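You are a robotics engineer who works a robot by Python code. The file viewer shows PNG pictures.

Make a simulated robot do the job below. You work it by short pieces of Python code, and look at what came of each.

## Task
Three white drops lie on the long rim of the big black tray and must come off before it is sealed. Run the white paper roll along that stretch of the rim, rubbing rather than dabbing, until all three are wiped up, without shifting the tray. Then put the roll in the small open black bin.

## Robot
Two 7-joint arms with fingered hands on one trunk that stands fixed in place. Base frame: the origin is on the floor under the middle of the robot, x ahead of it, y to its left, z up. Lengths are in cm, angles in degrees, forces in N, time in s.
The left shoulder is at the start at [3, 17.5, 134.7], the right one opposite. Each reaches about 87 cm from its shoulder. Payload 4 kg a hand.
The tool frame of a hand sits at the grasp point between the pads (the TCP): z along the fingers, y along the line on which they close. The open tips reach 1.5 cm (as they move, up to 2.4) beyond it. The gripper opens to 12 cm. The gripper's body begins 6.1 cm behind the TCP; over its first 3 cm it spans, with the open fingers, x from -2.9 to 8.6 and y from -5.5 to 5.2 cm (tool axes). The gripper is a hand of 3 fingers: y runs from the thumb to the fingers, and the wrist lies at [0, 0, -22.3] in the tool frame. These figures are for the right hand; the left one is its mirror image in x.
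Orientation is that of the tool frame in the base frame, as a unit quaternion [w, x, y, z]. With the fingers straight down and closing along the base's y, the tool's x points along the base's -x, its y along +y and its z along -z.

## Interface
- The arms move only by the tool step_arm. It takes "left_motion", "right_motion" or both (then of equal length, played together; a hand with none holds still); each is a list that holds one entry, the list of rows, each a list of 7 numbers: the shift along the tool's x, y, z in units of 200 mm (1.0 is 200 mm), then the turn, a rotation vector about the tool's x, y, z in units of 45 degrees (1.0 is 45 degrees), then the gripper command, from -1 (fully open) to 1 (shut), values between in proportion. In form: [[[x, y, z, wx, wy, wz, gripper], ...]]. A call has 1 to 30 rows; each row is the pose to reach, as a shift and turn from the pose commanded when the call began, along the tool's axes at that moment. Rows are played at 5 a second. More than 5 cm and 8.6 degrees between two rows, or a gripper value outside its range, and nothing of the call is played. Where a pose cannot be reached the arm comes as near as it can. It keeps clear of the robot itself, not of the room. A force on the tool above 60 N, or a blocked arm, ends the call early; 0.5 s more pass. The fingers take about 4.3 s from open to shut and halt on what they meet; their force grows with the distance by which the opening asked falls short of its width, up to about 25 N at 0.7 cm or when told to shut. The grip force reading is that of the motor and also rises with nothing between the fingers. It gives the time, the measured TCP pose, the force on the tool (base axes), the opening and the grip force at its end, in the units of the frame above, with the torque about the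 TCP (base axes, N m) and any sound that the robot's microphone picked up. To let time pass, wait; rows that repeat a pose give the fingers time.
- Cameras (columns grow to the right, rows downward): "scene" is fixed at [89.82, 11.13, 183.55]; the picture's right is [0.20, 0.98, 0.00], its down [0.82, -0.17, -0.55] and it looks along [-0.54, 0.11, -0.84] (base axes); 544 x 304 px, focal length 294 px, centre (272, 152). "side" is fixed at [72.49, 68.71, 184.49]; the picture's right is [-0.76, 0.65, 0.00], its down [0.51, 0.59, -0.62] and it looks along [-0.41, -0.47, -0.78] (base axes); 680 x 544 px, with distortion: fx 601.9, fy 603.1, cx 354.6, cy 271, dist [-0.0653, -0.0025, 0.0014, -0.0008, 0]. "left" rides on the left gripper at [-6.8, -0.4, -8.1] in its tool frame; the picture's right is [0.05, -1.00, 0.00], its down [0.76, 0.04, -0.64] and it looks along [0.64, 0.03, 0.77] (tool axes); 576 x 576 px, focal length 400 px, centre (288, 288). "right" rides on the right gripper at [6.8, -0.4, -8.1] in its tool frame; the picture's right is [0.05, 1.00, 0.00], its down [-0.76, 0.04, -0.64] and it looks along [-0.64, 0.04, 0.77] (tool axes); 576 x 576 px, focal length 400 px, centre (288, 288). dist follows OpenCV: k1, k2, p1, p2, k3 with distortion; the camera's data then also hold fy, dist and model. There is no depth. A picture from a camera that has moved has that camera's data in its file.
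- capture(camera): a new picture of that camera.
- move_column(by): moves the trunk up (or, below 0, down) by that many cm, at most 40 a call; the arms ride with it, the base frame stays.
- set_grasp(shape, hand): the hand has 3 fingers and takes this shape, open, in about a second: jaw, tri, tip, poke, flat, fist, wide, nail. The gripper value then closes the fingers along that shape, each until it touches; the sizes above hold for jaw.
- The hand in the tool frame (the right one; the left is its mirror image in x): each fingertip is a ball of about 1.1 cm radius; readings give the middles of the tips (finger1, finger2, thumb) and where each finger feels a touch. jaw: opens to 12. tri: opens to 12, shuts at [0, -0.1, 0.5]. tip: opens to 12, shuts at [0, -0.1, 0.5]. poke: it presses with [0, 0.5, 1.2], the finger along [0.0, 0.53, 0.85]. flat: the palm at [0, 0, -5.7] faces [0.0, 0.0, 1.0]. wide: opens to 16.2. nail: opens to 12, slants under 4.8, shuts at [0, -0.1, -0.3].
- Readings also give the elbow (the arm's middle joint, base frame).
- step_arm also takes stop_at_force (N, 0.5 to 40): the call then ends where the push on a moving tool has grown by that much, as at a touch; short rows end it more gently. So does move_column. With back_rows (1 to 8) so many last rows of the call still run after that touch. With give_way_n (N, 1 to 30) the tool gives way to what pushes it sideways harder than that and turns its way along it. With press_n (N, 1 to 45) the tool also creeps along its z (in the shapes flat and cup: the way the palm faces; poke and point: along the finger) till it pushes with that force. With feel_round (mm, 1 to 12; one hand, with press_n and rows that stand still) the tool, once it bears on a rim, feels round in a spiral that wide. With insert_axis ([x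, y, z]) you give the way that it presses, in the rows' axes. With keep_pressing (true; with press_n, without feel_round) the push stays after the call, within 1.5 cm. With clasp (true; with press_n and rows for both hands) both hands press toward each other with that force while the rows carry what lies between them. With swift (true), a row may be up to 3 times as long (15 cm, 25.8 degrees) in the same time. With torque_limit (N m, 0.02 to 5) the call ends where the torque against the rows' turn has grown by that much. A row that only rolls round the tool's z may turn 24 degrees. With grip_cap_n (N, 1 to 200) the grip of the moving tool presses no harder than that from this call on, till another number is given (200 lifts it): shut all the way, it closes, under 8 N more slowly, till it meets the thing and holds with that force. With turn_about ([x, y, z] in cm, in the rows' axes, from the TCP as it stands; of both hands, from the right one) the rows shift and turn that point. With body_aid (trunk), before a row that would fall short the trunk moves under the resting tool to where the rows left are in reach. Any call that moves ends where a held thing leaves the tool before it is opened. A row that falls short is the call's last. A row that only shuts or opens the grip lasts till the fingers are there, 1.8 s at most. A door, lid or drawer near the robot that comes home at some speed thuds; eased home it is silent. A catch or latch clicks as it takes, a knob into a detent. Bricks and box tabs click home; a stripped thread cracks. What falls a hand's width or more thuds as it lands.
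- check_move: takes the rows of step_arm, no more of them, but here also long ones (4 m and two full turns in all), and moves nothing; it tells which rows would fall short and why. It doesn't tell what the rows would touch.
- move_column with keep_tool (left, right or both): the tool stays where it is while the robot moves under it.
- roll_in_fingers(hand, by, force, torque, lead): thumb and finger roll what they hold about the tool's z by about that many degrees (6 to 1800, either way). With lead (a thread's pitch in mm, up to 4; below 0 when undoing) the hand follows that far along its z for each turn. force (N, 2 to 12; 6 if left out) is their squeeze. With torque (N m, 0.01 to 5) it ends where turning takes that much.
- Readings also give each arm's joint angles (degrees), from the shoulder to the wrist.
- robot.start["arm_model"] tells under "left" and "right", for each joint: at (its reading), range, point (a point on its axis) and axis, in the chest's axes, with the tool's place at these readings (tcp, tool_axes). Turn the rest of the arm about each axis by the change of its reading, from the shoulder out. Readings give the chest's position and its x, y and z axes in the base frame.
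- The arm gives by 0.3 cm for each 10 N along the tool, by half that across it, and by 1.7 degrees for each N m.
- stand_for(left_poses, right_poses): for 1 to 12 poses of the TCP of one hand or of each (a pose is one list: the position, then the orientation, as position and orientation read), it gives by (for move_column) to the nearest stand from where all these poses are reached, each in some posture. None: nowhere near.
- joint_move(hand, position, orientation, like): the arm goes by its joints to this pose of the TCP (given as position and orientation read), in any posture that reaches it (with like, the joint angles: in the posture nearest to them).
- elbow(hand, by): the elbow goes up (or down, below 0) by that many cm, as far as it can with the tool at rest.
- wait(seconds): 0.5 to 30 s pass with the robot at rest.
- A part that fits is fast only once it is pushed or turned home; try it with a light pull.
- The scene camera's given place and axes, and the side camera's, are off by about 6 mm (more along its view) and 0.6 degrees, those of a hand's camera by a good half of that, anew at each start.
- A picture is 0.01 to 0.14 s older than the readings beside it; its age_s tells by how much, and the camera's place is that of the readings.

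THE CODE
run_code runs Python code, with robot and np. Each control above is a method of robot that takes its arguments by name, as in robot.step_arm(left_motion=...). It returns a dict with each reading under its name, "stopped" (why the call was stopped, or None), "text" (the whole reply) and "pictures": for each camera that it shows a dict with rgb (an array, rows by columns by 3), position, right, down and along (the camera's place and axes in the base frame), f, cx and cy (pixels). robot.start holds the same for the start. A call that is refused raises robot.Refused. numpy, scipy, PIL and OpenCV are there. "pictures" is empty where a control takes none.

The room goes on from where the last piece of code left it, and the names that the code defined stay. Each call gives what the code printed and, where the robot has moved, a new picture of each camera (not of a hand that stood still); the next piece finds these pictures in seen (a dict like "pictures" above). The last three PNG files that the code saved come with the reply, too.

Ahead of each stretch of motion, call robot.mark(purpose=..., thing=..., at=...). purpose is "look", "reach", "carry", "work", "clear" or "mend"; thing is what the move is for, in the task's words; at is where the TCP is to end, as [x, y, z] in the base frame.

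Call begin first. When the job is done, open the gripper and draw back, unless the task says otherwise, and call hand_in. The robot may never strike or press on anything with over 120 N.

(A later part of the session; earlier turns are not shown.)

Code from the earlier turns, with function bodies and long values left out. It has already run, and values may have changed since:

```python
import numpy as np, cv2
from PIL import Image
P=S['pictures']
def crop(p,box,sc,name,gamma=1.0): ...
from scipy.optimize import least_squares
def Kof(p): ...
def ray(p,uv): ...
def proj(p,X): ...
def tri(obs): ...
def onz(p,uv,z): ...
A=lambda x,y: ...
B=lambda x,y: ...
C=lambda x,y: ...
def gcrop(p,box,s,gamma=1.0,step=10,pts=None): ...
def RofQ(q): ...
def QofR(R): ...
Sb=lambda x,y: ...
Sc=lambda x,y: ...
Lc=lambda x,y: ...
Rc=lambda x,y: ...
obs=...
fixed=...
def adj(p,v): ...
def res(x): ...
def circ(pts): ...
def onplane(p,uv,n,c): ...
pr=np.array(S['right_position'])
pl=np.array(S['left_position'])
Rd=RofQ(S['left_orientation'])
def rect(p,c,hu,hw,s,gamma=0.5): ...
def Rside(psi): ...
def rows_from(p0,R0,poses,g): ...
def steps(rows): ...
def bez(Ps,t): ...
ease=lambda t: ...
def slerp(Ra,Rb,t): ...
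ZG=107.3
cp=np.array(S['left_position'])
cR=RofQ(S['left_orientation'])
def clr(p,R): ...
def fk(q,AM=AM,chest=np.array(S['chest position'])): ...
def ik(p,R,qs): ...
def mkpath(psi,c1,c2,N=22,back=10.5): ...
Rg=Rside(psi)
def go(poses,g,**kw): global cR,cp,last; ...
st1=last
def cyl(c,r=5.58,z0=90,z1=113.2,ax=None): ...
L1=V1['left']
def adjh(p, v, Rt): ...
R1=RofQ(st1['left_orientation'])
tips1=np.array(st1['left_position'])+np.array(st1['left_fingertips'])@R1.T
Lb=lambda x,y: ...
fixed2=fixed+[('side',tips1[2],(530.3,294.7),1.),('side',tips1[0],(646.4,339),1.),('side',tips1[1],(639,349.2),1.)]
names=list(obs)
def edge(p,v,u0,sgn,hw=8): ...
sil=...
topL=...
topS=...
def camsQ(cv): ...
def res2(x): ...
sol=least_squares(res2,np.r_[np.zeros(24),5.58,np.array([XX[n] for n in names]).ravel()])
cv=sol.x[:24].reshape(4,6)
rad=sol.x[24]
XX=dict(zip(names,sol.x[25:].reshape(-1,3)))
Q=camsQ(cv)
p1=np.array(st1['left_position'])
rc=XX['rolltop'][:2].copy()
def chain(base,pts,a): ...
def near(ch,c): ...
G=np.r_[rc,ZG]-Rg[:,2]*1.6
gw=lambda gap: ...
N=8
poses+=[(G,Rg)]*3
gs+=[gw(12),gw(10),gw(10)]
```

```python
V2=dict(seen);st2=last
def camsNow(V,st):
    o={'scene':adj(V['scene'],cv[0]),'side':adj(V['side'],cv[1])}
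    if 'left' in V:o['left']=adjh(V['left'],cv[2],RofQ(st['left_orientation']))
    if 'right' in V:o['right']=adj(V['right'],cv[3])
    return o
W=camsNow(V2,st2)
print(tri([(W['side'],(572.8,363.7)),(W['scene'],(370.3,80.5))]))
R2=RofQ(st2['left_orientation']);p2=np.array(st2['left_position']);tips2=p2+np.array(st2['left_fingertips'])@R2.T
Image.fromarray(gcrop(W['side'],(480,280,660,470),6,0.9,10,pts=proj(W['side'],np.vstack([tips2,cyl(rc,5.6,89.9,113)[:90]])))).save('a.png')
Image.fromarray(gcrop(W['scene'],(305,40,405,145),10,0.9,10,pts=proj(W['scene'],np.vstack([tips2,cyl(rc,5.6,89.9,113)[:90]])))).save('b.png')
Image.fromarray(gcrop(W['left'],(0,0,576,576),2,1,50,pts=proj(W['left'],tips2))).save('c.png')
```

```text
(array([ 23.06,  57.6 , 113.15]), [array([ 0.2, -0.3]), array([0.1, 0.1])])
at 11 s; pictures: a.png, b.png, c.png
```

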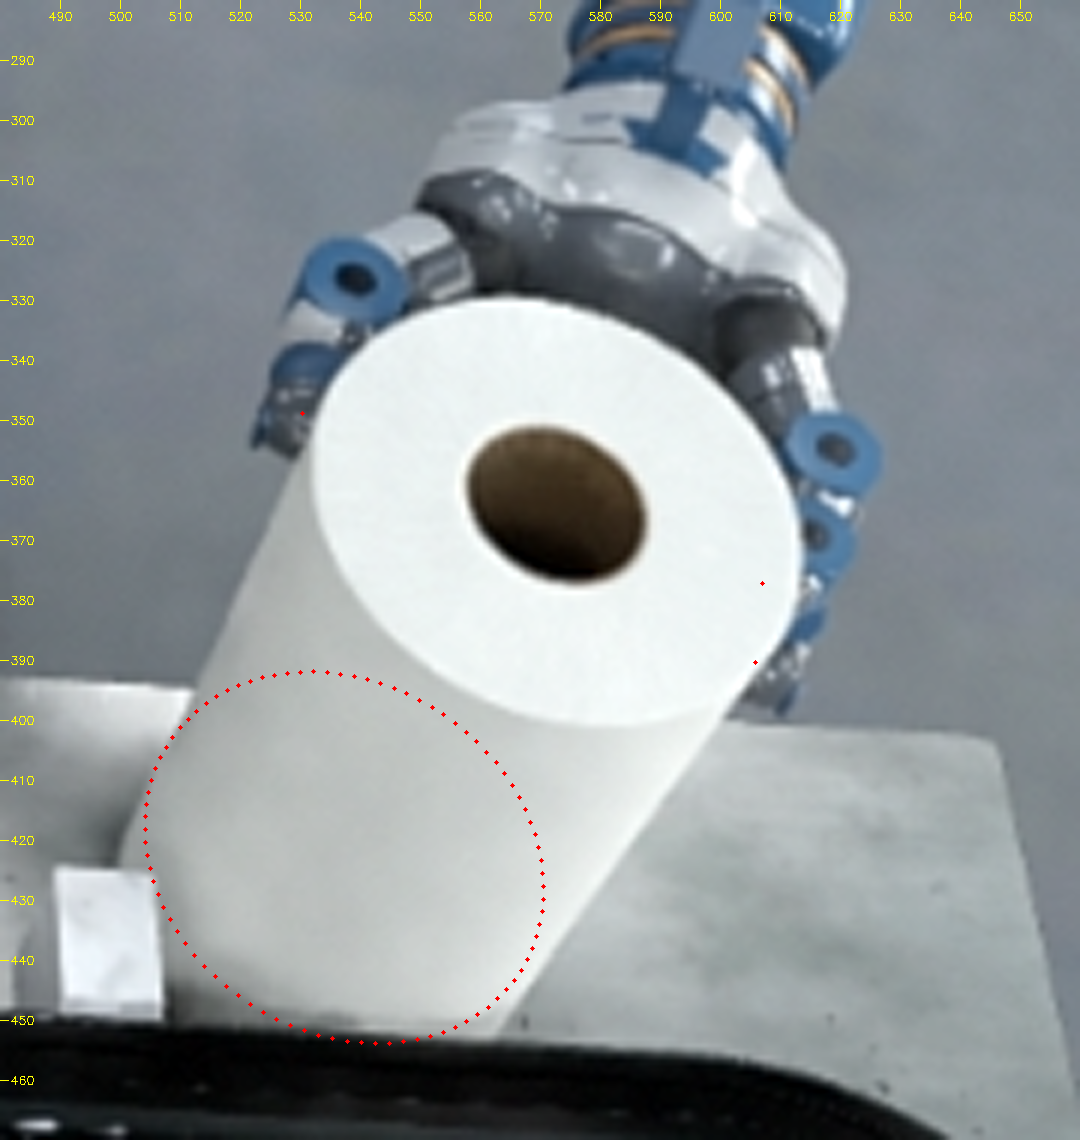

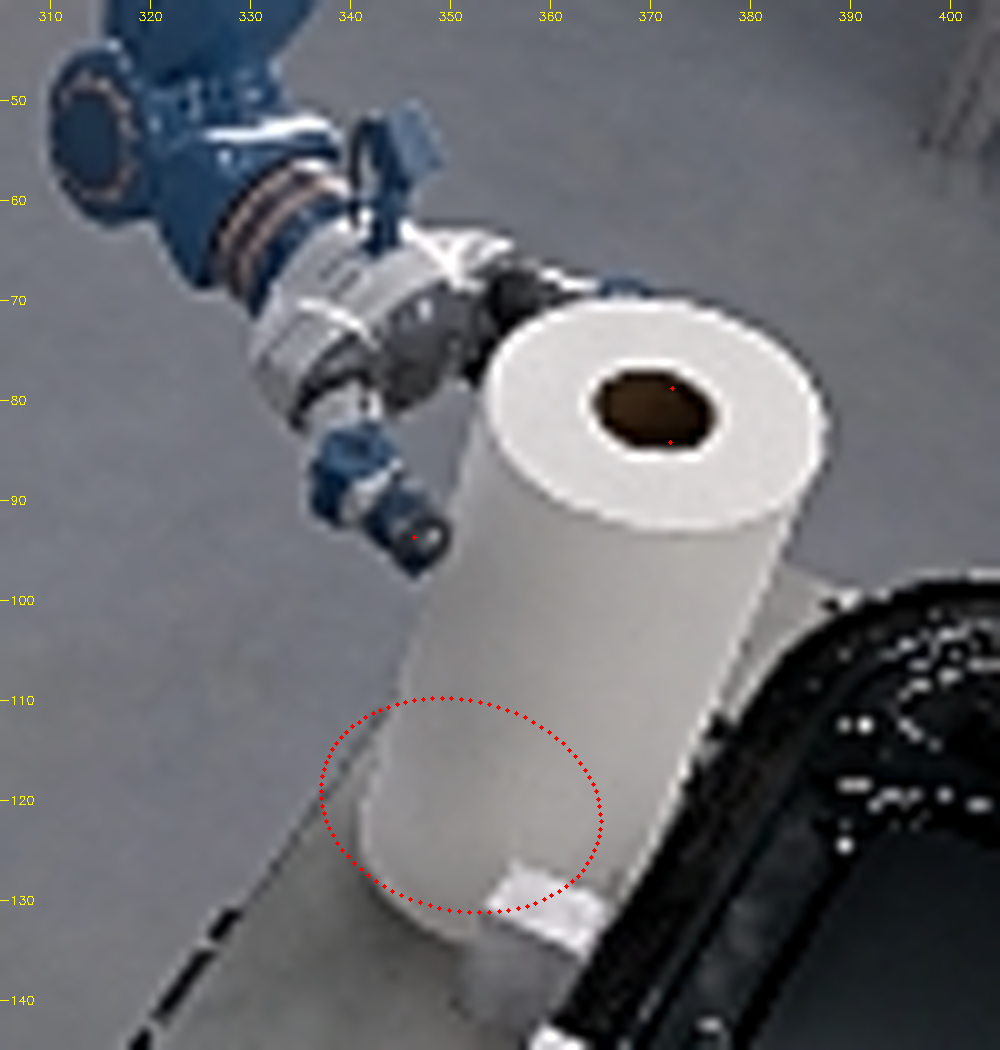

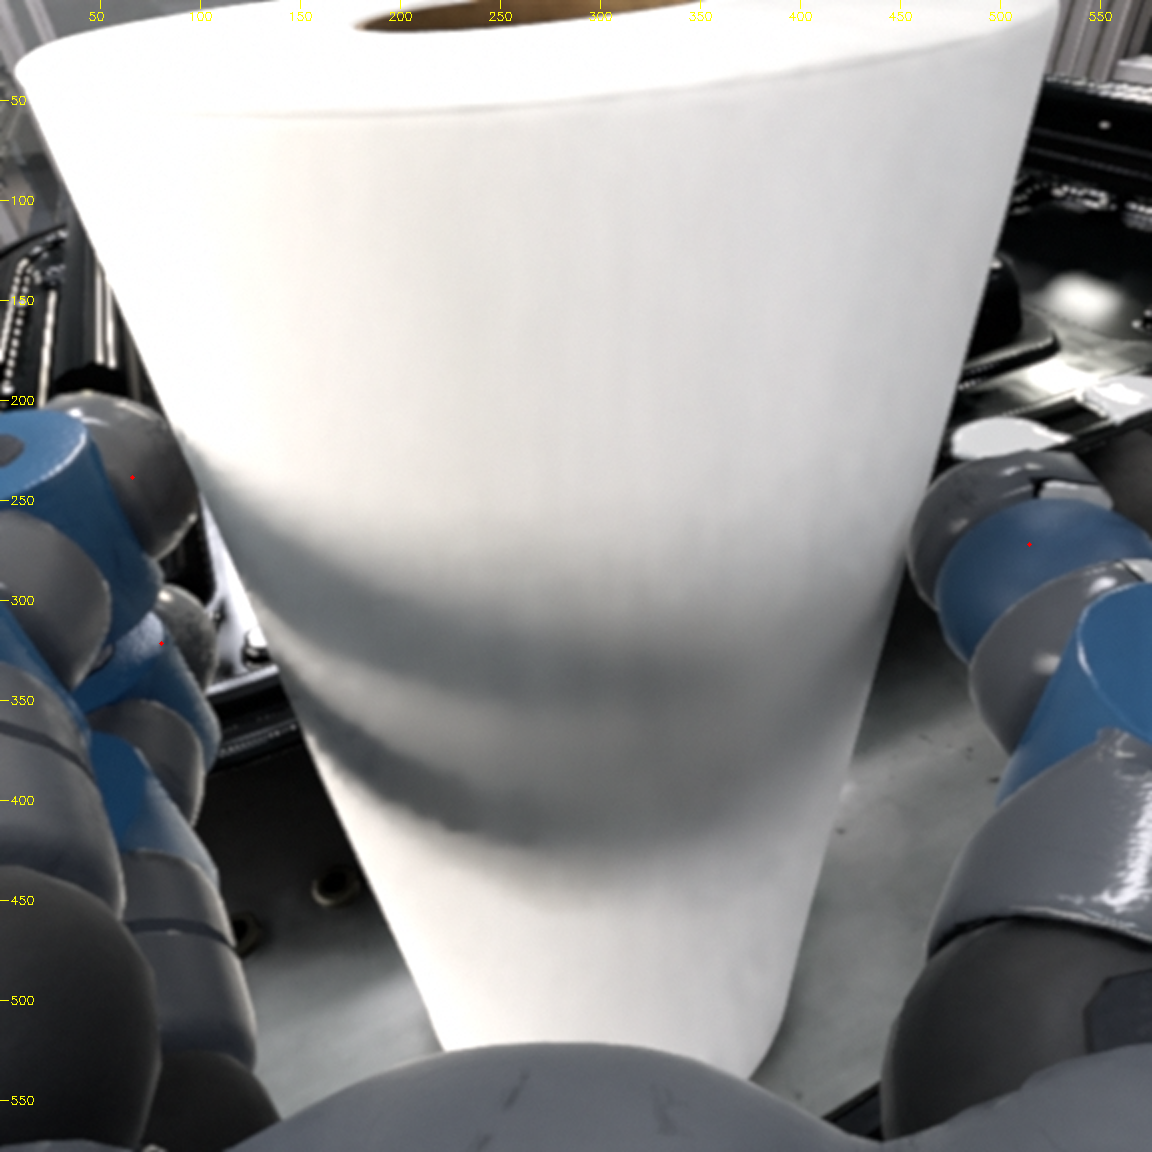

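```python
for nm,uv,dz in[('th joint',(539.2,326.5),1.25),('f pip',(619.2,355),2.7),('f dip',(615.5,369.5),2.6)]:
    print(nm,((onz(W['side'],uv,p2[2]+dz)-p2)@R2).round(2))
print('thj',((tri([(W['side'],(539.2,326.5)),(W['scene'],(340.7,84.8))])[0]-p2)@R2).round(2))
print('tht',((tri([(W['side'],(528.7,349.5)),(W['scene'],(346.8,93.7))])[0]-p2)@R2).round(2))
def fitroll(W,sils,top,t0):
    def f(v):
        c=v[:3];ax=np.array([v[3],v[4],1.]);ax/=np.linalg.norm(ax);r=[]
        for cam,uv in sils:
            o,d=ray(W[cam],uv);n=np.cross(d,ax);n/=np.linalg.norm(n);r.append((abs((c-o)@n)-5.62)/.1)
        for cam,uv in top: r+=list((proj(W[cam],c)[0]-uv)/.6)
        return r
    s=least_squares(f,np.r_[t0,0,0]);ax=np.r_[s.x[3:],1];ax/=np.linalg.norm(ax)
    return s.x[:3],ax,np.round(s.fun,1)
sils=[('left',edge(V2['left'],v,u0,1)) for u0,v in[(25,80),(55,150),(160,385),(185,447),(205,490)]]+[('left',edge(V2['left'],v,u0,-1)) for u0,v in[(515,60),(485,175),(445,300)]]
sils+=[('side',(480+x/6,280+y/6)) for x,y in[(272,520),(215,645),(680,770),(620,855)]]+[('scene',(305+x/10,40+y/10)) for x,y in[(410,650),(730,675),(670,825)]]
c,ax,f=fitroll(W,sils,[('side',(572.8,364.2)),('scene',(370.5,80.9))],[23,57.6,113])
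print(c,ax,f,'bottom',c-23.1*ax,'in tool',(c-5.9*ax-p2)@R2)
# palm surface from the hand camera's silhouette
o,d=ray(W['left'],(278,521));print('palm ray',(o-p2)@R2,d@R2)
```

```text
th joint [-1.26 -5.78 -3.04]
f pip [-2.67  6.08 -3.  ]
f dip [-2.58  6.23 -0.44]
thj [-1.43 -5.78 -2.96]
tht [-0.31 -5.82  0.87]
[ 22.92255709  57.6404908  112.82639796] [-0.01500848 -0.00438938  0.99987773] [-0.3  1.5  0.6  0.5  0.4 -0.9 -0.8 -1.  -0.1 -0.2 -2.8 -2.8 -0.6  0.2
  0.7  0.6  0.  -0.7  0.2] bottom [23.26925306 57.74188551 89.72922235] in tool [0.26949895 0.32679866 3.93792317]
palm ray [-6.60006422 -0.11034306 -7.74209062] [0.9379788  0.07039728 0.33947016]
at 11 s; pictures: none, as the robot has not moved
```

```python
def brief(r):
    print({k:v for k,v in r.items() if k in('t','stopped') or (k.startswith('left') and 'allow' not in k and 'shape' not in k) or not(k.startswith(('left','right','chest','trunk')) or k in('text','pictures'))})
def go(poses,g,**kw):
    global cp,cR,last
    rows=rows_from(cp,cR,poses,g)
    last=robot.step_arm(left_motion=[rows],**kw)
    if last['stopped'] or 'press_n' in kw or 'give_way_n' in kw:
        cp=np.array(last['left_position']);cR=RofQ(last['left_orientation'])
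    else: cp,cR=np.array(poses[-1][0],float),poses[-1][1]
    brief(last);return last
G2=cp+Rg[:,2]*3.9
N=6
poses=[(cp.copy(),Rg)]+[(cp+(G2-cp)*ease((i+1)/N),Rg) for i in range(N)]
gs=[gw(13)]+[gw(15)]*N
robot.mark(purpose='mend',thing='white paper roll',at=[float(v) for v in G2])
go(poses,gs,grip_cap_n=7)
if not last['stopped']: go([(G2,Rg)],gw(11.8))
```

```text
{'stopped': None, 't': 14.0, 'left_position': [23.05, 57.6, 107.32], 'left_orientation': [0.695, -0.121, 0.698, 0.124], 'left_ft_force': [0.3, 0.4, 0.1], 'left_ft_torque': [-0.01, 0.0, 0.01], 'left_finger_gap': 15.07, 'left_grasp_force': 0.1, 'left_fingertips': [[-1.48, 8.54, -0.48], [1.56, 8.53, -0.5], [0.03, -8.58, -0.77]], 'left_joint angles': [93.6, 57.7, 2.5, 110.7, 107.2, 91.1, -98.6], 'left_elbow': [1.32, 50.88, 137.99]}
{'stopped': 'stopped in row 1 (left hand): the held thing left the tool; the commanded pose is now the measured one', 't': 15.2, 'left_position': [23.06, 57.61, 107.29], 'left_orientation': [0.694, -0.122, 0.698, 0.126], 'left_ft_force': [-1.0, 1.0, -0.3], 'left_mean force': [-0.16, -0.06, 0.08], 'left_ft_torque': [-0.03, 0.01, -0.01], 'left_finger_gap': 12.27, 'left_grasp_force': 2.5, 'left_fingertips': [[-1.48, 7.35, 0.36], [1.49, 7.26, 0.27], [0.02, -7.47, 0.16]], 'left_touch': [None, [1.54, 5.31, -1.95], None], 'left_joint angles': [93.6, 57.7, 2.6, 110.6, 107.2, 91.1, -98.6], 'left_elbow': [1.32, 50.88, 137.99], 'stopped in row 1 (left hand)': 'the held thing left the tool; the commanded pose is now the measured one'}
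at 15 s; pictures: scene, left, side
```

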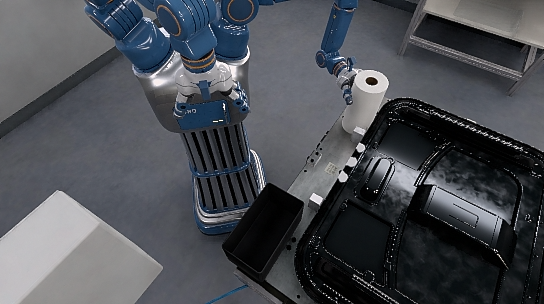

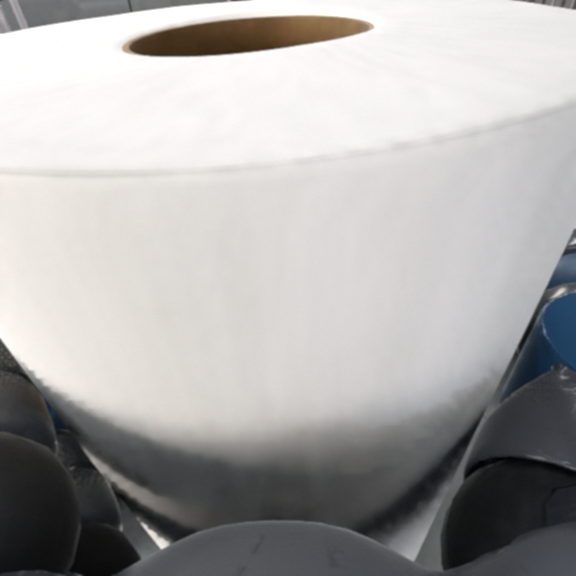

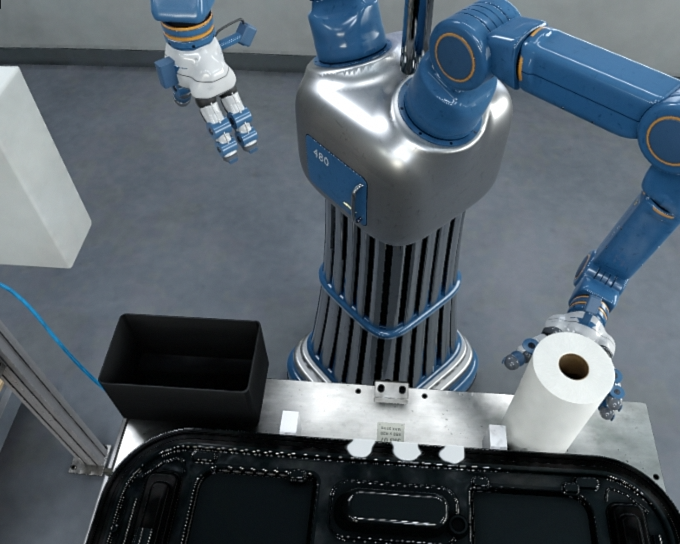

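```python
V3=dict(seen);st3=last;W=camsNow(V3,st3)
def hole(p,uv,r):
    im=p['rgb'].astype(float);x0,y0=int(uv[0])-r,int(uv[1])-r
    g=im[y0:y0+2*r,x0:x0+2*r].mean(2);m=(g<150).astype(np.uint8)
    n,lab,stt,cen=cv2.connectedComponentsWithStats(m);k=lab[r,r]
    return (x0+cen[k][0]+.5,y0+cen[k][1]+.5)
R3=RofQ(st3['left_orientation']);p3=np.array(st3['left_position'])
for V in(V2,V3):
    hs,hc=hole(V['side'],(573,365),25),hole(V['scene'],(371,81),10)
    c=tri([(W['side'],hs),(W['scene'],hc)]);print(hs,hc,c,(c[0]-p3)@R3)
print(tri([(W['side'],hs),(W['scene'],hc),(W['left'],(249,34))]))
Image.fromarray(gcrop(W['side'],(480,290,660,470),6,0.9,10)).save('a.png')
Image.fromarray(gcrop(W['scene'],(305,40,405,145),10,0.9,10)).save('b.png')
```

```text
(np.float64(572.8360927152318), np.float64(364.32284768211923)) (np.float64(370.5121951219512), np.float64(81.08536585365854)) (array([ 23.12,  57.66, 113.01]), [array([-0.1,  0.2]), array([-0. , -0.1])]) [-5.71998175  0.0637407   0.04739064]
(np.float64(573.90589198036), np.float64(366.84697217675944)) (np.float64(371.7289156626506), np.float64(81.2710843373494)) (array([ 23.34,  58.  , 113.05]), [array([-0. ,  0.1]), array([ 0., -0.])]) [-5.75986779  0.30710364  0.37109356]
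(array([ 23.25,  58.02, 112.92]), [array([0.2, 0.3]), array([-0.1,  0.1]), array([-0.7, -2.4])])
at 15 s; pictures: a.png, b.png
```

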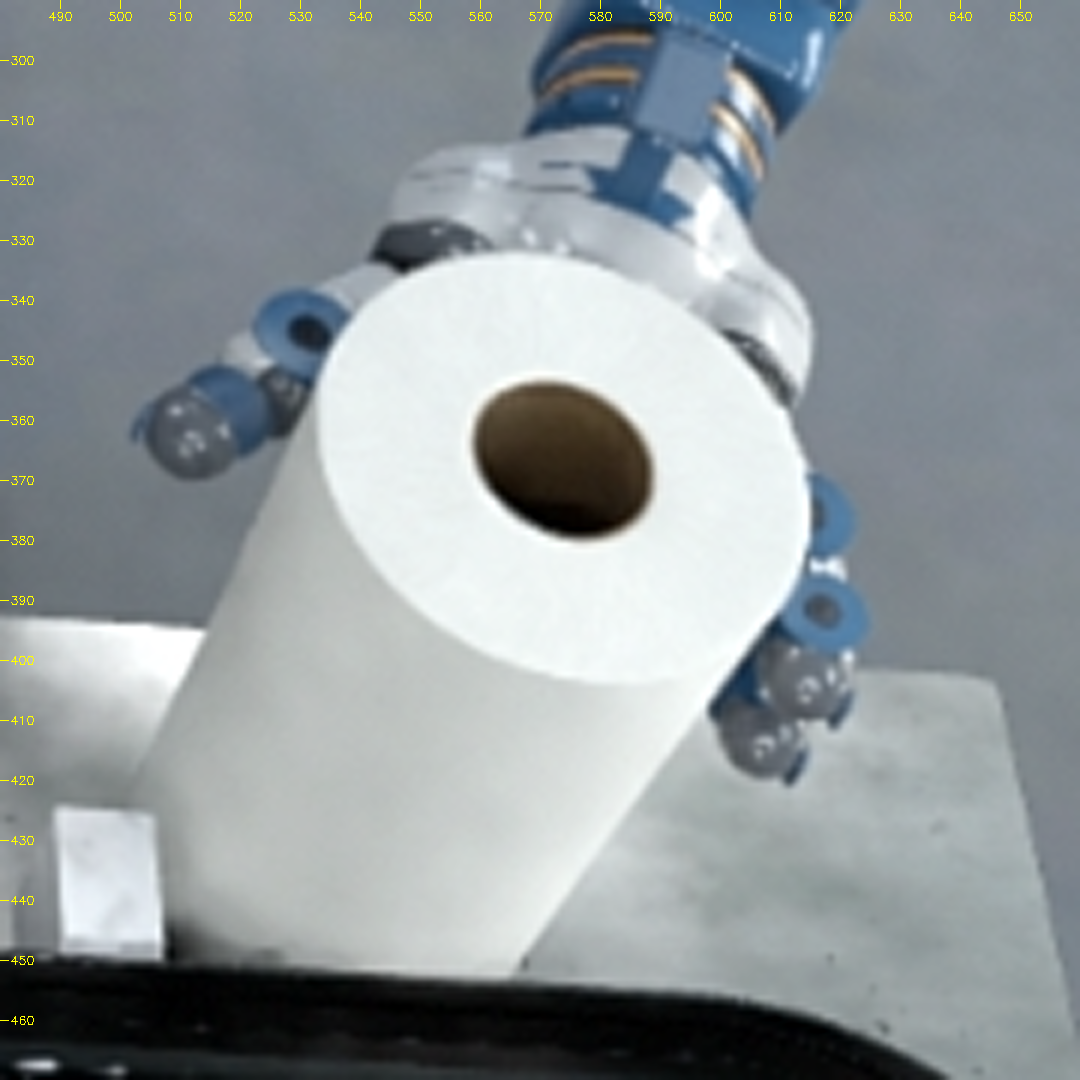

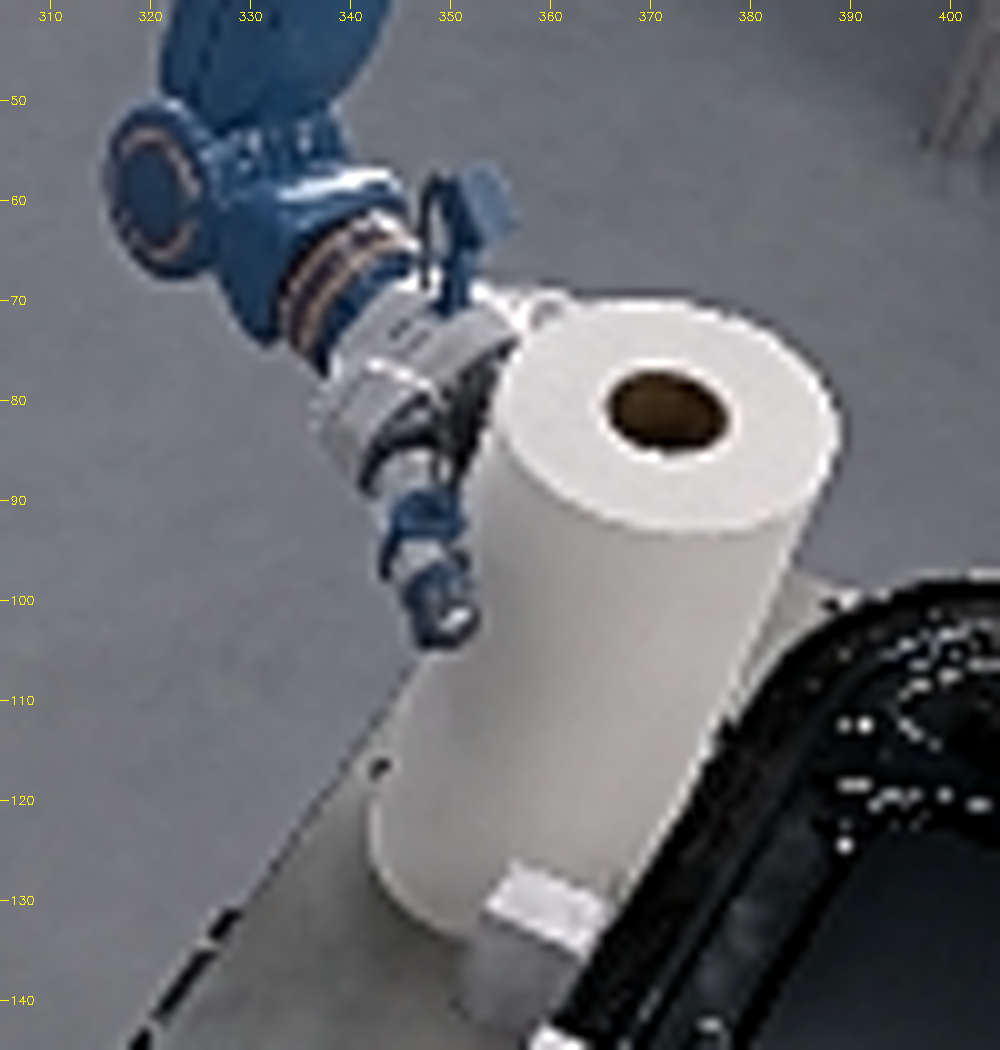

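```python
go([(cp.copy(),cR.copy())],gw(10.8))
def rolltop(guess):
    a=robot.capture(camera='side')['pictures']['side'];b=robot.capture(camera='scene')['pictures']['scene']
    hs,hc=hole(a,proj(W['side'],guess)[0],25),hole(b,proj(W['scene'],guess)[0],11)
    return tri([(W['side'],hs),(W['scene'],hc)]),a,b
c,a,b=rolltop([23.4,58,113]);print(c,(c[0]-np.array(last['left_position']))@RofQ(last['left_orientation']))
Image.fromarray(gcrop(a,(480,290,660,470),5,0.9,10)).save('a.png')
```

```text
{'stopped': None, 't': 15.9, 'left_position': [23.04, 57.58, 107.3], 'left_orientation': [0.695, -0.122, 0.698, 0.124], 'left_ft_force': [-0.8, 0.3, -0.2], 'left_mean force': [-0.63, -0.58, 0.18], 'left_ft_torque': [0.0, 0.01, 0.0], 'left_finger_gap': 11.71, 'left_grasp_force': 5.2, 'left_fingertips': [[-1.4, 6.65, 0.44], [1.56, 7.13, 0.35], [0.01, -7.18, 0.25]], 'left_touch': [[-1.49, 5.26, -1.7], [1.48, 5.16, -1.86], [0.05, -4.21, -2.87]], 'left_joint angles': [93.6, 57.7, 2.5, 110.7, 107.2, 91.1, -98.6], 'left_elbow': [1.32, 50.88, 137.99]}
(array([ 23.41,  58.02, 113.02]), [array([-0.1,  0.1]), array([-0. , -0.1])]) [-5.72075242  0.30680497  0.47724463]
at 16 s; pictures: scene, left, side, a.png
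```

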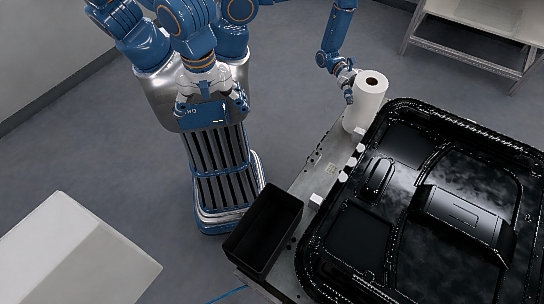

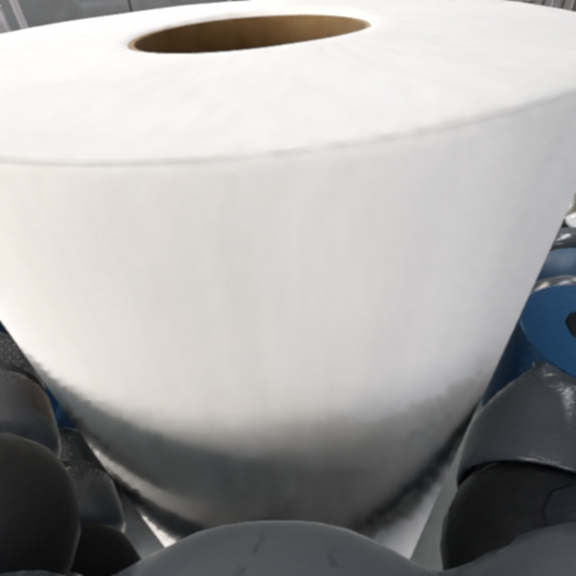

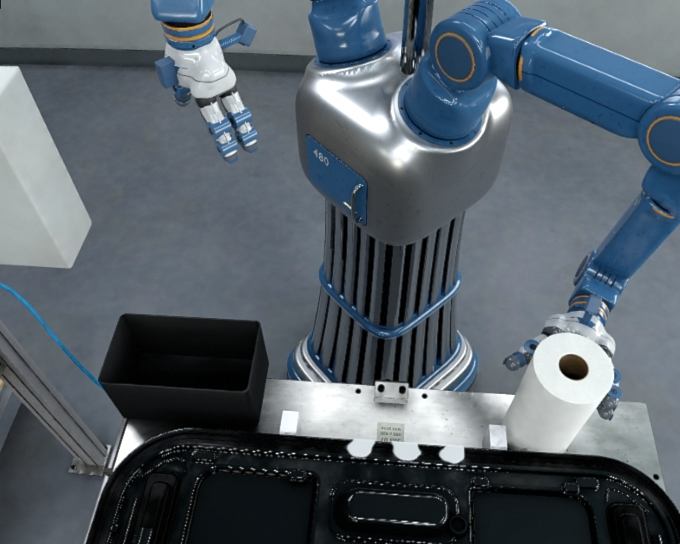

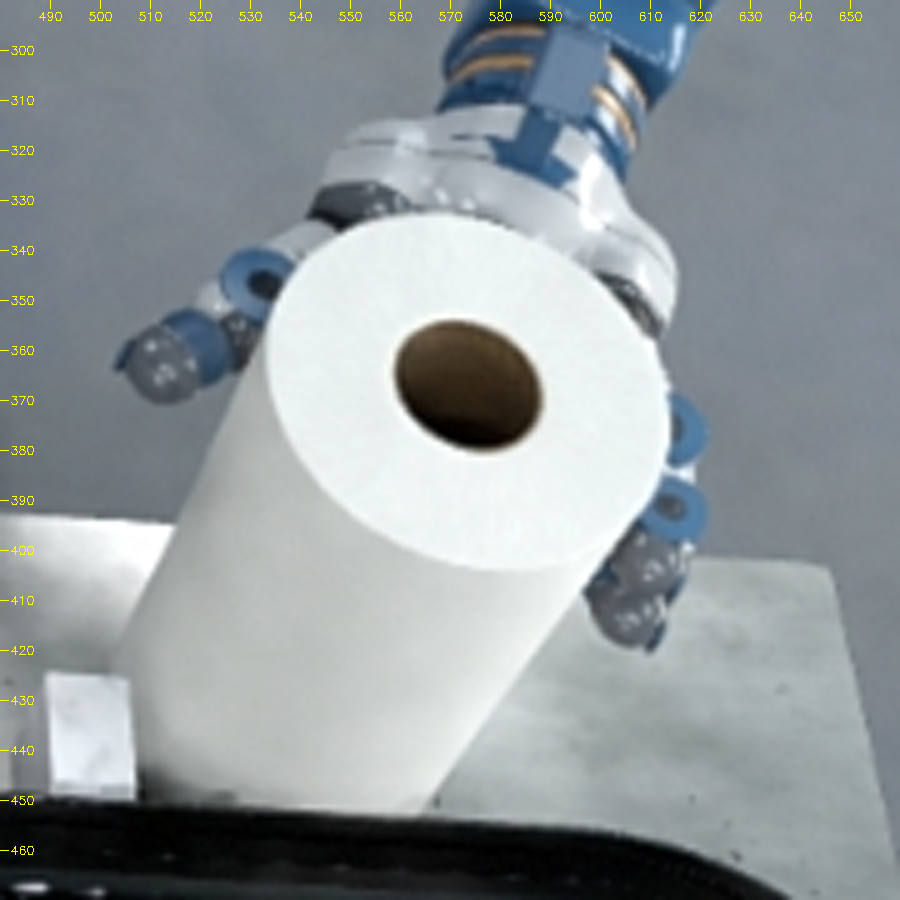

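```python
last=robot.wait(seconds=1.0);brief(last)
c,a,b=rolltop([23.4,58,113]);print(c,(c[0]-np.array(last['left_position']))@RofQ(last['left_orientation']))
Image.fromarray(gcrop(a,(480,290,660,470),5,0.9,10)).save('a.png')
```

```text
{'stopped': None, 't': 16.9, 'left_position': [23.04, 57.6, 107.29], 'left_orientation': [0.694, -0.12, 0.698, 0.125], 'left_ft_force': [-1.5, 0.0, -0.8], 'left_mean force': [-1.3, -0.26, -0.17], 'left_ft_torque': [0.01, 0.02, 0.01], 'left_finger_gap': 11.65, 'left_grasp_force': 4.8, 'left_fingertips': [[-1.51, 6.28, 0.49], [1.56, 6.81, 0.56], [0.0, -6.97, 0.39]], 'left_touch': [[-1.5, 5.38, 0.66], [1.5, 5.04, -1.71], [0.02, -4.12, -2.92]], 'left_joint angles': [93.6, 57.7, 2.6, 110.7, 107.2, 91.1, -98.7], 'left_elbow': [1.32, 50.88, 137.99]}
(array([ 23.48,  57.98, 113.01]), [array([-0.1,  0.2]), array([-0. , -0.1])]) [-5.72048255  0.25240418  0.51843182]
at 17 s; pictures: scene, left, side, a.png
```

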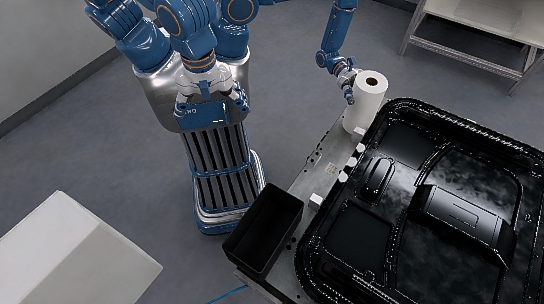

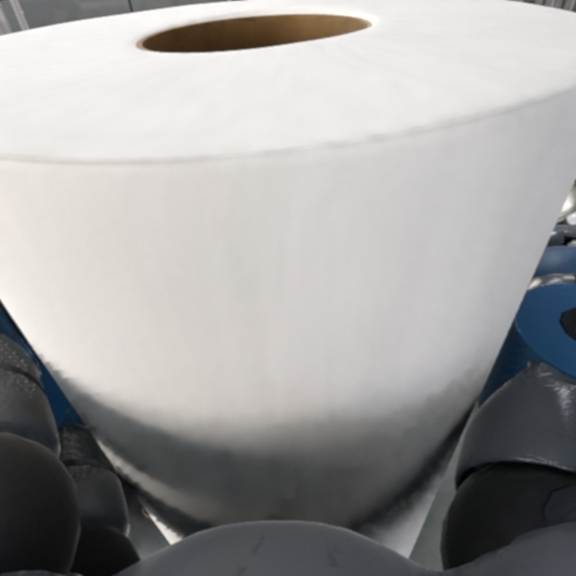

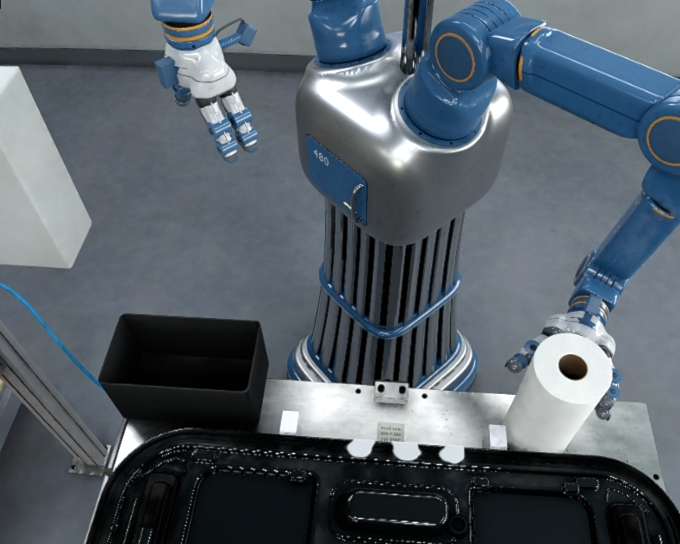

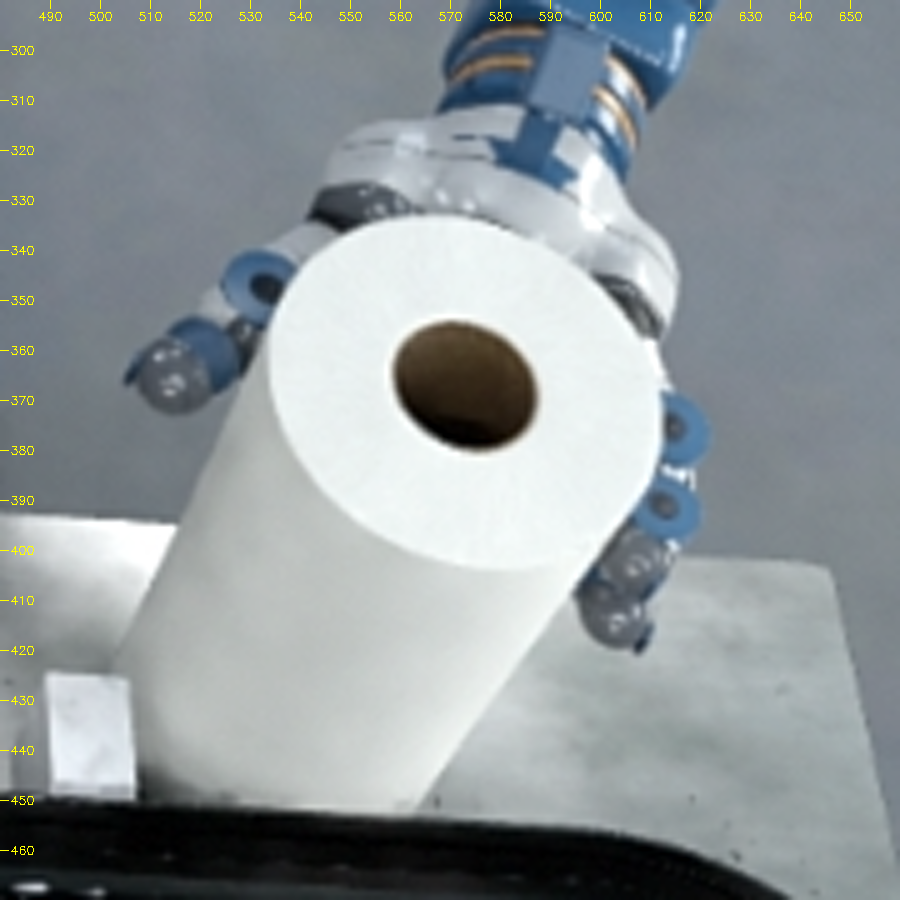

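```python
GH=gw(9.5)
go([(cp.copy(),cR.copy())]*6,GH)
def status(guess,box=None):
    c,a,b=rolltop(guess);print('top',c[0],'in tool',((c[0]-np.array(last['left_position']))@RofQ(last['left_orientation'])).round(2))
    if box:Image.fromarray(gcrop(a,box,5,0.9,10)).save('a.png')
    return c[0]
status([23.4,58,113],(480,290,660,470))
```

```text
{'stopped': None, 't': 18.2, 'left_position': [23.04, 57.61, 107.3], 'left_orientation': [0.695, -0.122, 0.697, 0.124], 'left_ft_force': [-0.5, 0.0, 0.6], 'left_mean force': [-0.91, -0.48, -0.03], 'left_ft_torque': [0.01, 0.01, 0.04], 'left_finger_gap': 11.66, 'left_grasp_force': 4.7, 'left_fingertips': [[-1.46, 6.22, 0.58], [1.56, 6.69, 0.6], [0.02, -6.91, 0.47]], 'left_touch': [[-1.38, 5.29, 0.74], [1.42, 5.06, -1.56], [0.03, -4.12, -2.86]], 'left_joint angles': [93.6, 57.7, 2.6, 110.7, 107.2, 91.1, -98.7], 'left_elbow': [1.32, 50.88, 137.99]}
top [ 23.51  57.97 113.03] in tool [-5.73  0.2   0.55]
at 18 s; pictures: scene, side, a.png
```

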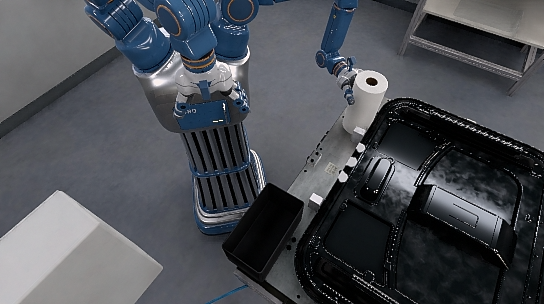

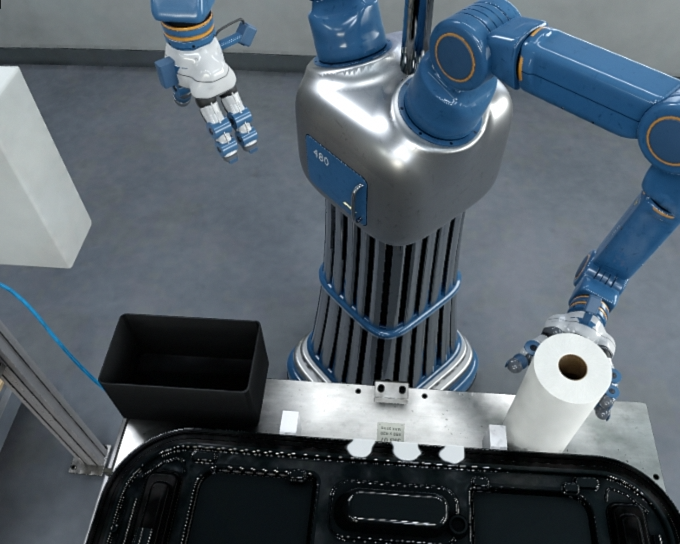

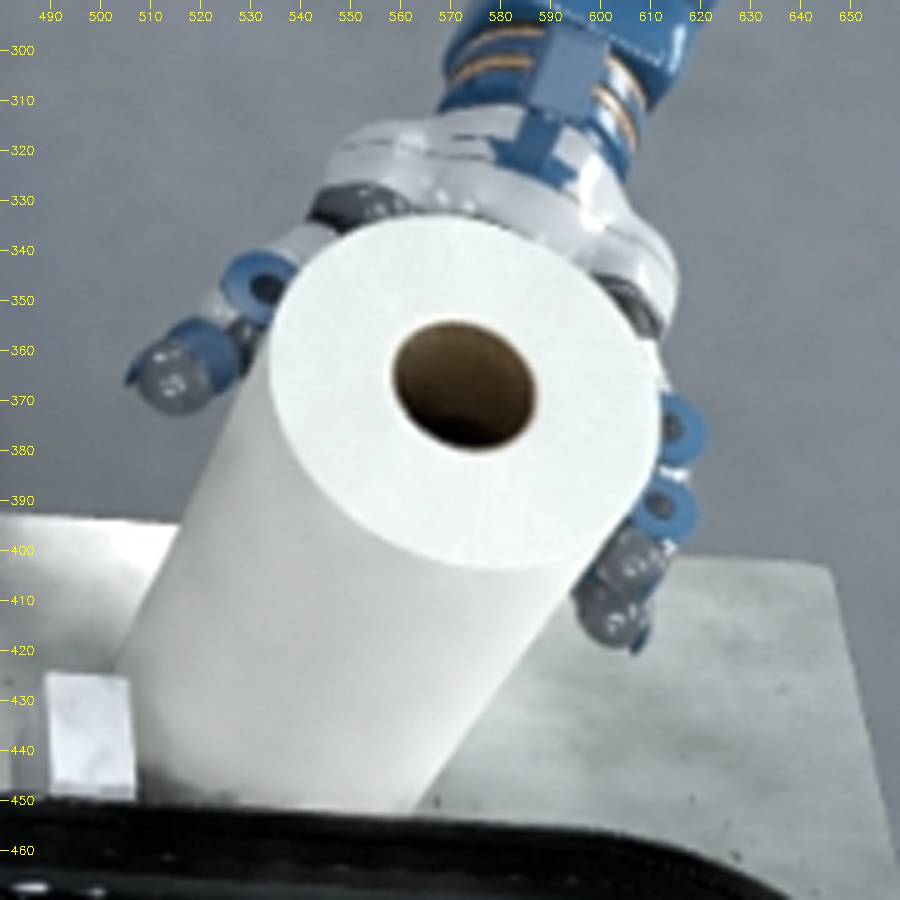

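```python
go([(cp.copy(),cR.copy())]*5,GH,grip_cap_n=14)
status([23.5,58,113],(480,290,660,470))
```

```text
{'stopped': None, 't': 19.3, 'left_position': [23.05, 57.61, 107.3], 'left_orientation': [0.695, -0.122, 0.697, 0.125], 'left_ft_force': [-1.4, 0.2, 0.9], 'left_mean force': [-1.24, 0.15, -0.07], 'left_ft_torque': [-0.01, 0.02, 0.0], 'left_finger_gap': 11.66, 'left_grasp_force': 4.9, 'left_fingertips': [[-1.46, 6.22, 0.58], [1.56, 6.69, 0.6], [0.02, -6.91, 0.47]], 'left_touch': [[-1.47, 5.28, 0.67], [1.52, 4.95, -1.58], [-0.05, -4.18, -2.95]], 'left_joint angles': [93.6, 57.7, 2.6, 110.7, 107.2, 91.1, -98.7], 'left_elbow': [1.32, 50.88, 137.99]}
top [ 23.51  57.97 113.03] in tool [-5.73  0.21  0.54]
at 19 s; pictures: scene, side, a.png
```

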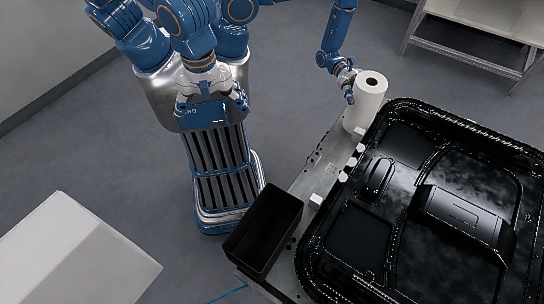

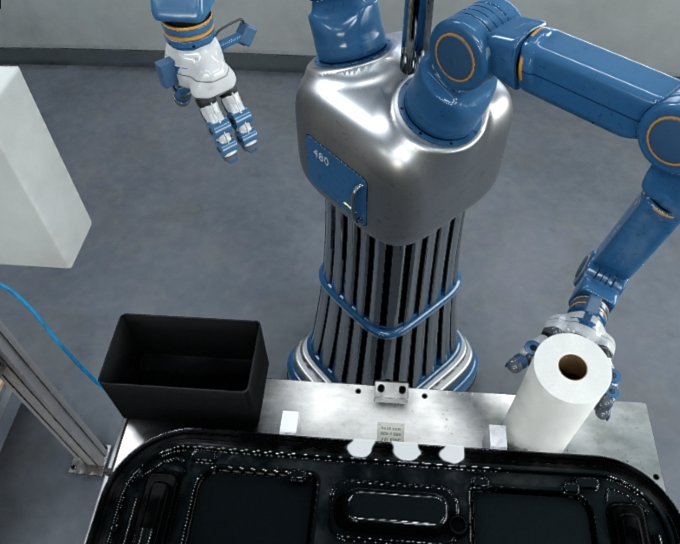

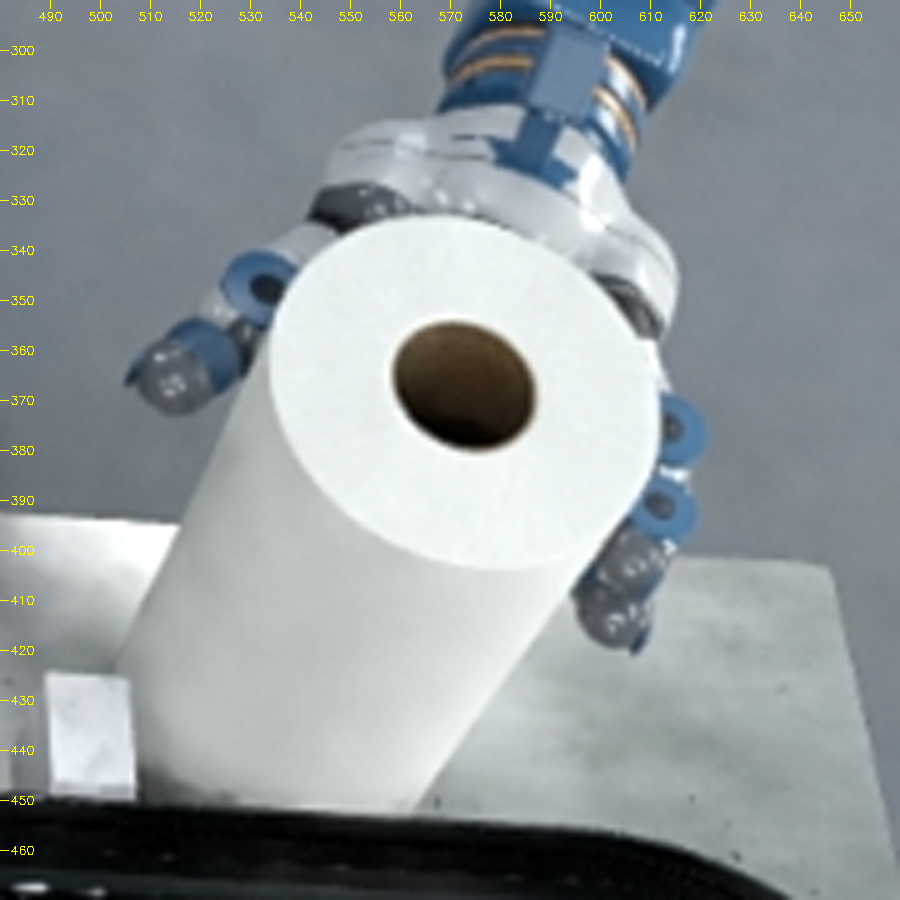

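```python
GH=gw(8.8)
go([(cp.copy(),cR.copy())]*3,GH,grip_cap_n=14)
status([23.5,58,113],(480,290,660,470));print(last['text'])
```

```text
{'stopped': None, 't': 20.1, 'left_position': [23.05, 57.61, 107.3], 'left_orientation': [0.695, -0.122, 0.697, 0.125], 'left_ft_force': [-0.8, 0.9, 0.0], 'left_mean force': [-0.79, -0.08, -0.2], 'left_ft_torque': [0.06, 0.01, 0.02], 'left_finger_gap': 11.66, 'left_grasp_force': 5.0, 'left_fingertips': [[-1.46, 6.22, 0.58], [1.56, 6.69, 0.6], [0.02, -6.91, 0.47]], 'left_touch': [[-1.46, 5.28, 0.67], [1.58, 5.05, -1.54], [0.04, -3.99, -2.93]], 'left_joint angles': [93.6, 57.7, 2.6, 110.7, 107.2, 91.1, -98.7], 'left_elbow': [1.32, 50.88, 137.99]}
top [ 23.51  57.97 113.02] in tool [-5.72  0.21  0.54]
t: 20.1
left_position: [23.05, 57.61, 107.3]
left_orientation: [0.695, -0.122, 0.697, 0.125]
left_ft_force: [-0.8, 0.9, 0.0]
left_mean force: [-0.79, -0.08, -0.2]
left_ft_torque: [0.06, 0.01, 0.02]
left_finger_gap: 11.66
left_grasp_force: 5.0
left_shape: wide
left_fingertips: [[-1.46, 6.22, 0.58], [1.56, 6.69, 0.6], [0.02, -6.91, 0.47]]
left_touch: [[-1.46, 5.28, 0.67], [1.58, 5.05, -1.54], [0.04, -3.99, -2.93]]
left_joint angles: [93.6, 57.7, 2.6, 110.7, 107.2, 91.1, -98.7]
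left_elbow: [1.32, 50.88, 137.99]
right_position: [44.29, 6.57, 134.35]
right_orientation: [0.0, -0.002, 1.0, 0.0]
right_ft_force: [-0.3, -0.4, -0.5]
right_mean force: [-0.1, -0.14, 0.11]
right_ft_torque: [0.0, 0.02, 0.02]
right_finger_gap: 12.0
right_grasp_force: 0.1
right_shape: jaw
right_fingertips: [[1.48, 7.05, 0.54], [-1.49, 6.99, 0.55], [0.01, -7.2, 0.22]]
right_joint angles: [-38.4, 36.5, -3.4, 83.7, -14.9, 72.4, -48.5]
right_elbow: [20.87, -12.84, 162.77]
left joints allow a turn about the tool's z of: [80.0, -270.0]
trunk travel left (down, up): [-40.9, 13.1]
chest position: [0.1, 0.01, 134.7]
chest axes: [[1.0, 0.0, -0.0001], [0.0, 1.0, -0.0001], [0.0001, 0.0001, 1.0]]
at 20 s; pictures: scene, side, a.png
```

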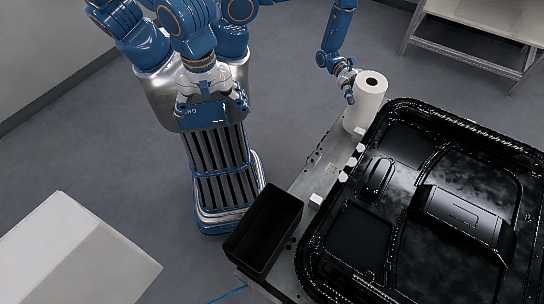

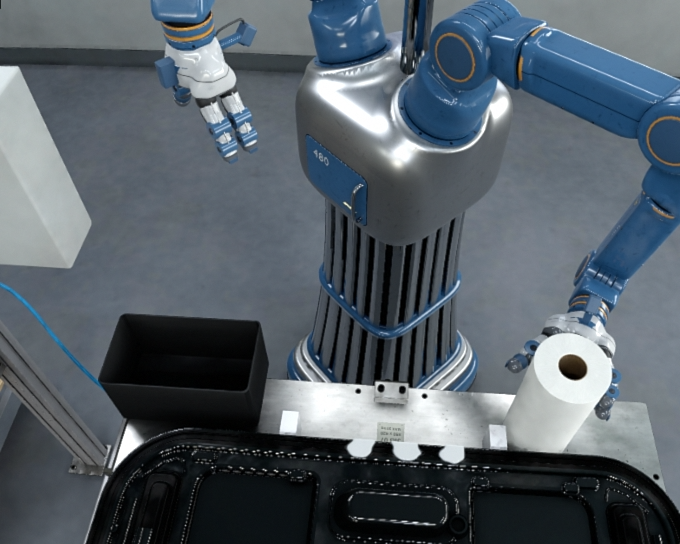

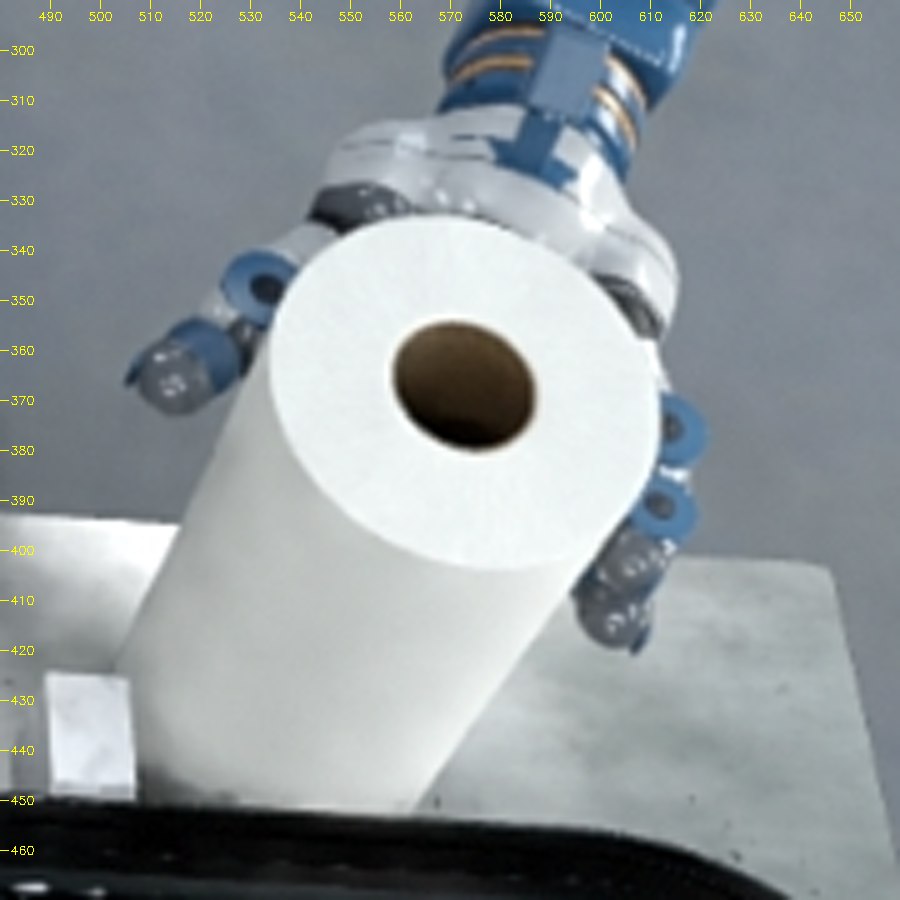

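```python
cR=Rg.copy()
T=cp-Rside(45)[:,2]*1.0+[0,0,1.0]
robot.mark(purpose='carry',thing='white paper roll',at=[float(v) for v in T])
N=4
go([(cp+(T-cp)*ease((i+1)/N),Rg) for i in range(N)]+[(T,Rg)]*4,GH)
status([23,57.5,113.5],(480,280,660,470))
```

```text
{'stopped': None, 't': 21.9, 'left_position': [22.39, 56.96, 108.31], 'left_orientation': [0.695, -0.122, 0.698, 0.124], 'left_ft_force': [0.2, 0.1, -0.8], 'left_mean force': [-0.11, 0.0, -0.57], 'left_ft_torque': [-0.06, 0.01, -0.05], 'left_finger_gap': 11.26, 'left_grasp_force': 14.5, 'left_fingertips': [[-1.49, 5.9, 0.55], [1.52, 6.08, 0.83], [0.09, -6.28, 0.67]], 'left_touch': [[-1.56, 4.96, 0.67], [1.47, 5.14, 0.9], [-0.03, -5.09, 0.09]], 'left_joint angles': [94.2, 56.1, 2.1, 113.1, 106.5, 91.8, -99.2], 'left_elbow': [1.06, 50.41, 139.21]}
top [ 23.67  57.44 113.07] in tool [-4.76  0.03  1.35]
at 22 s; pictures: scene, left, side, a.png
```

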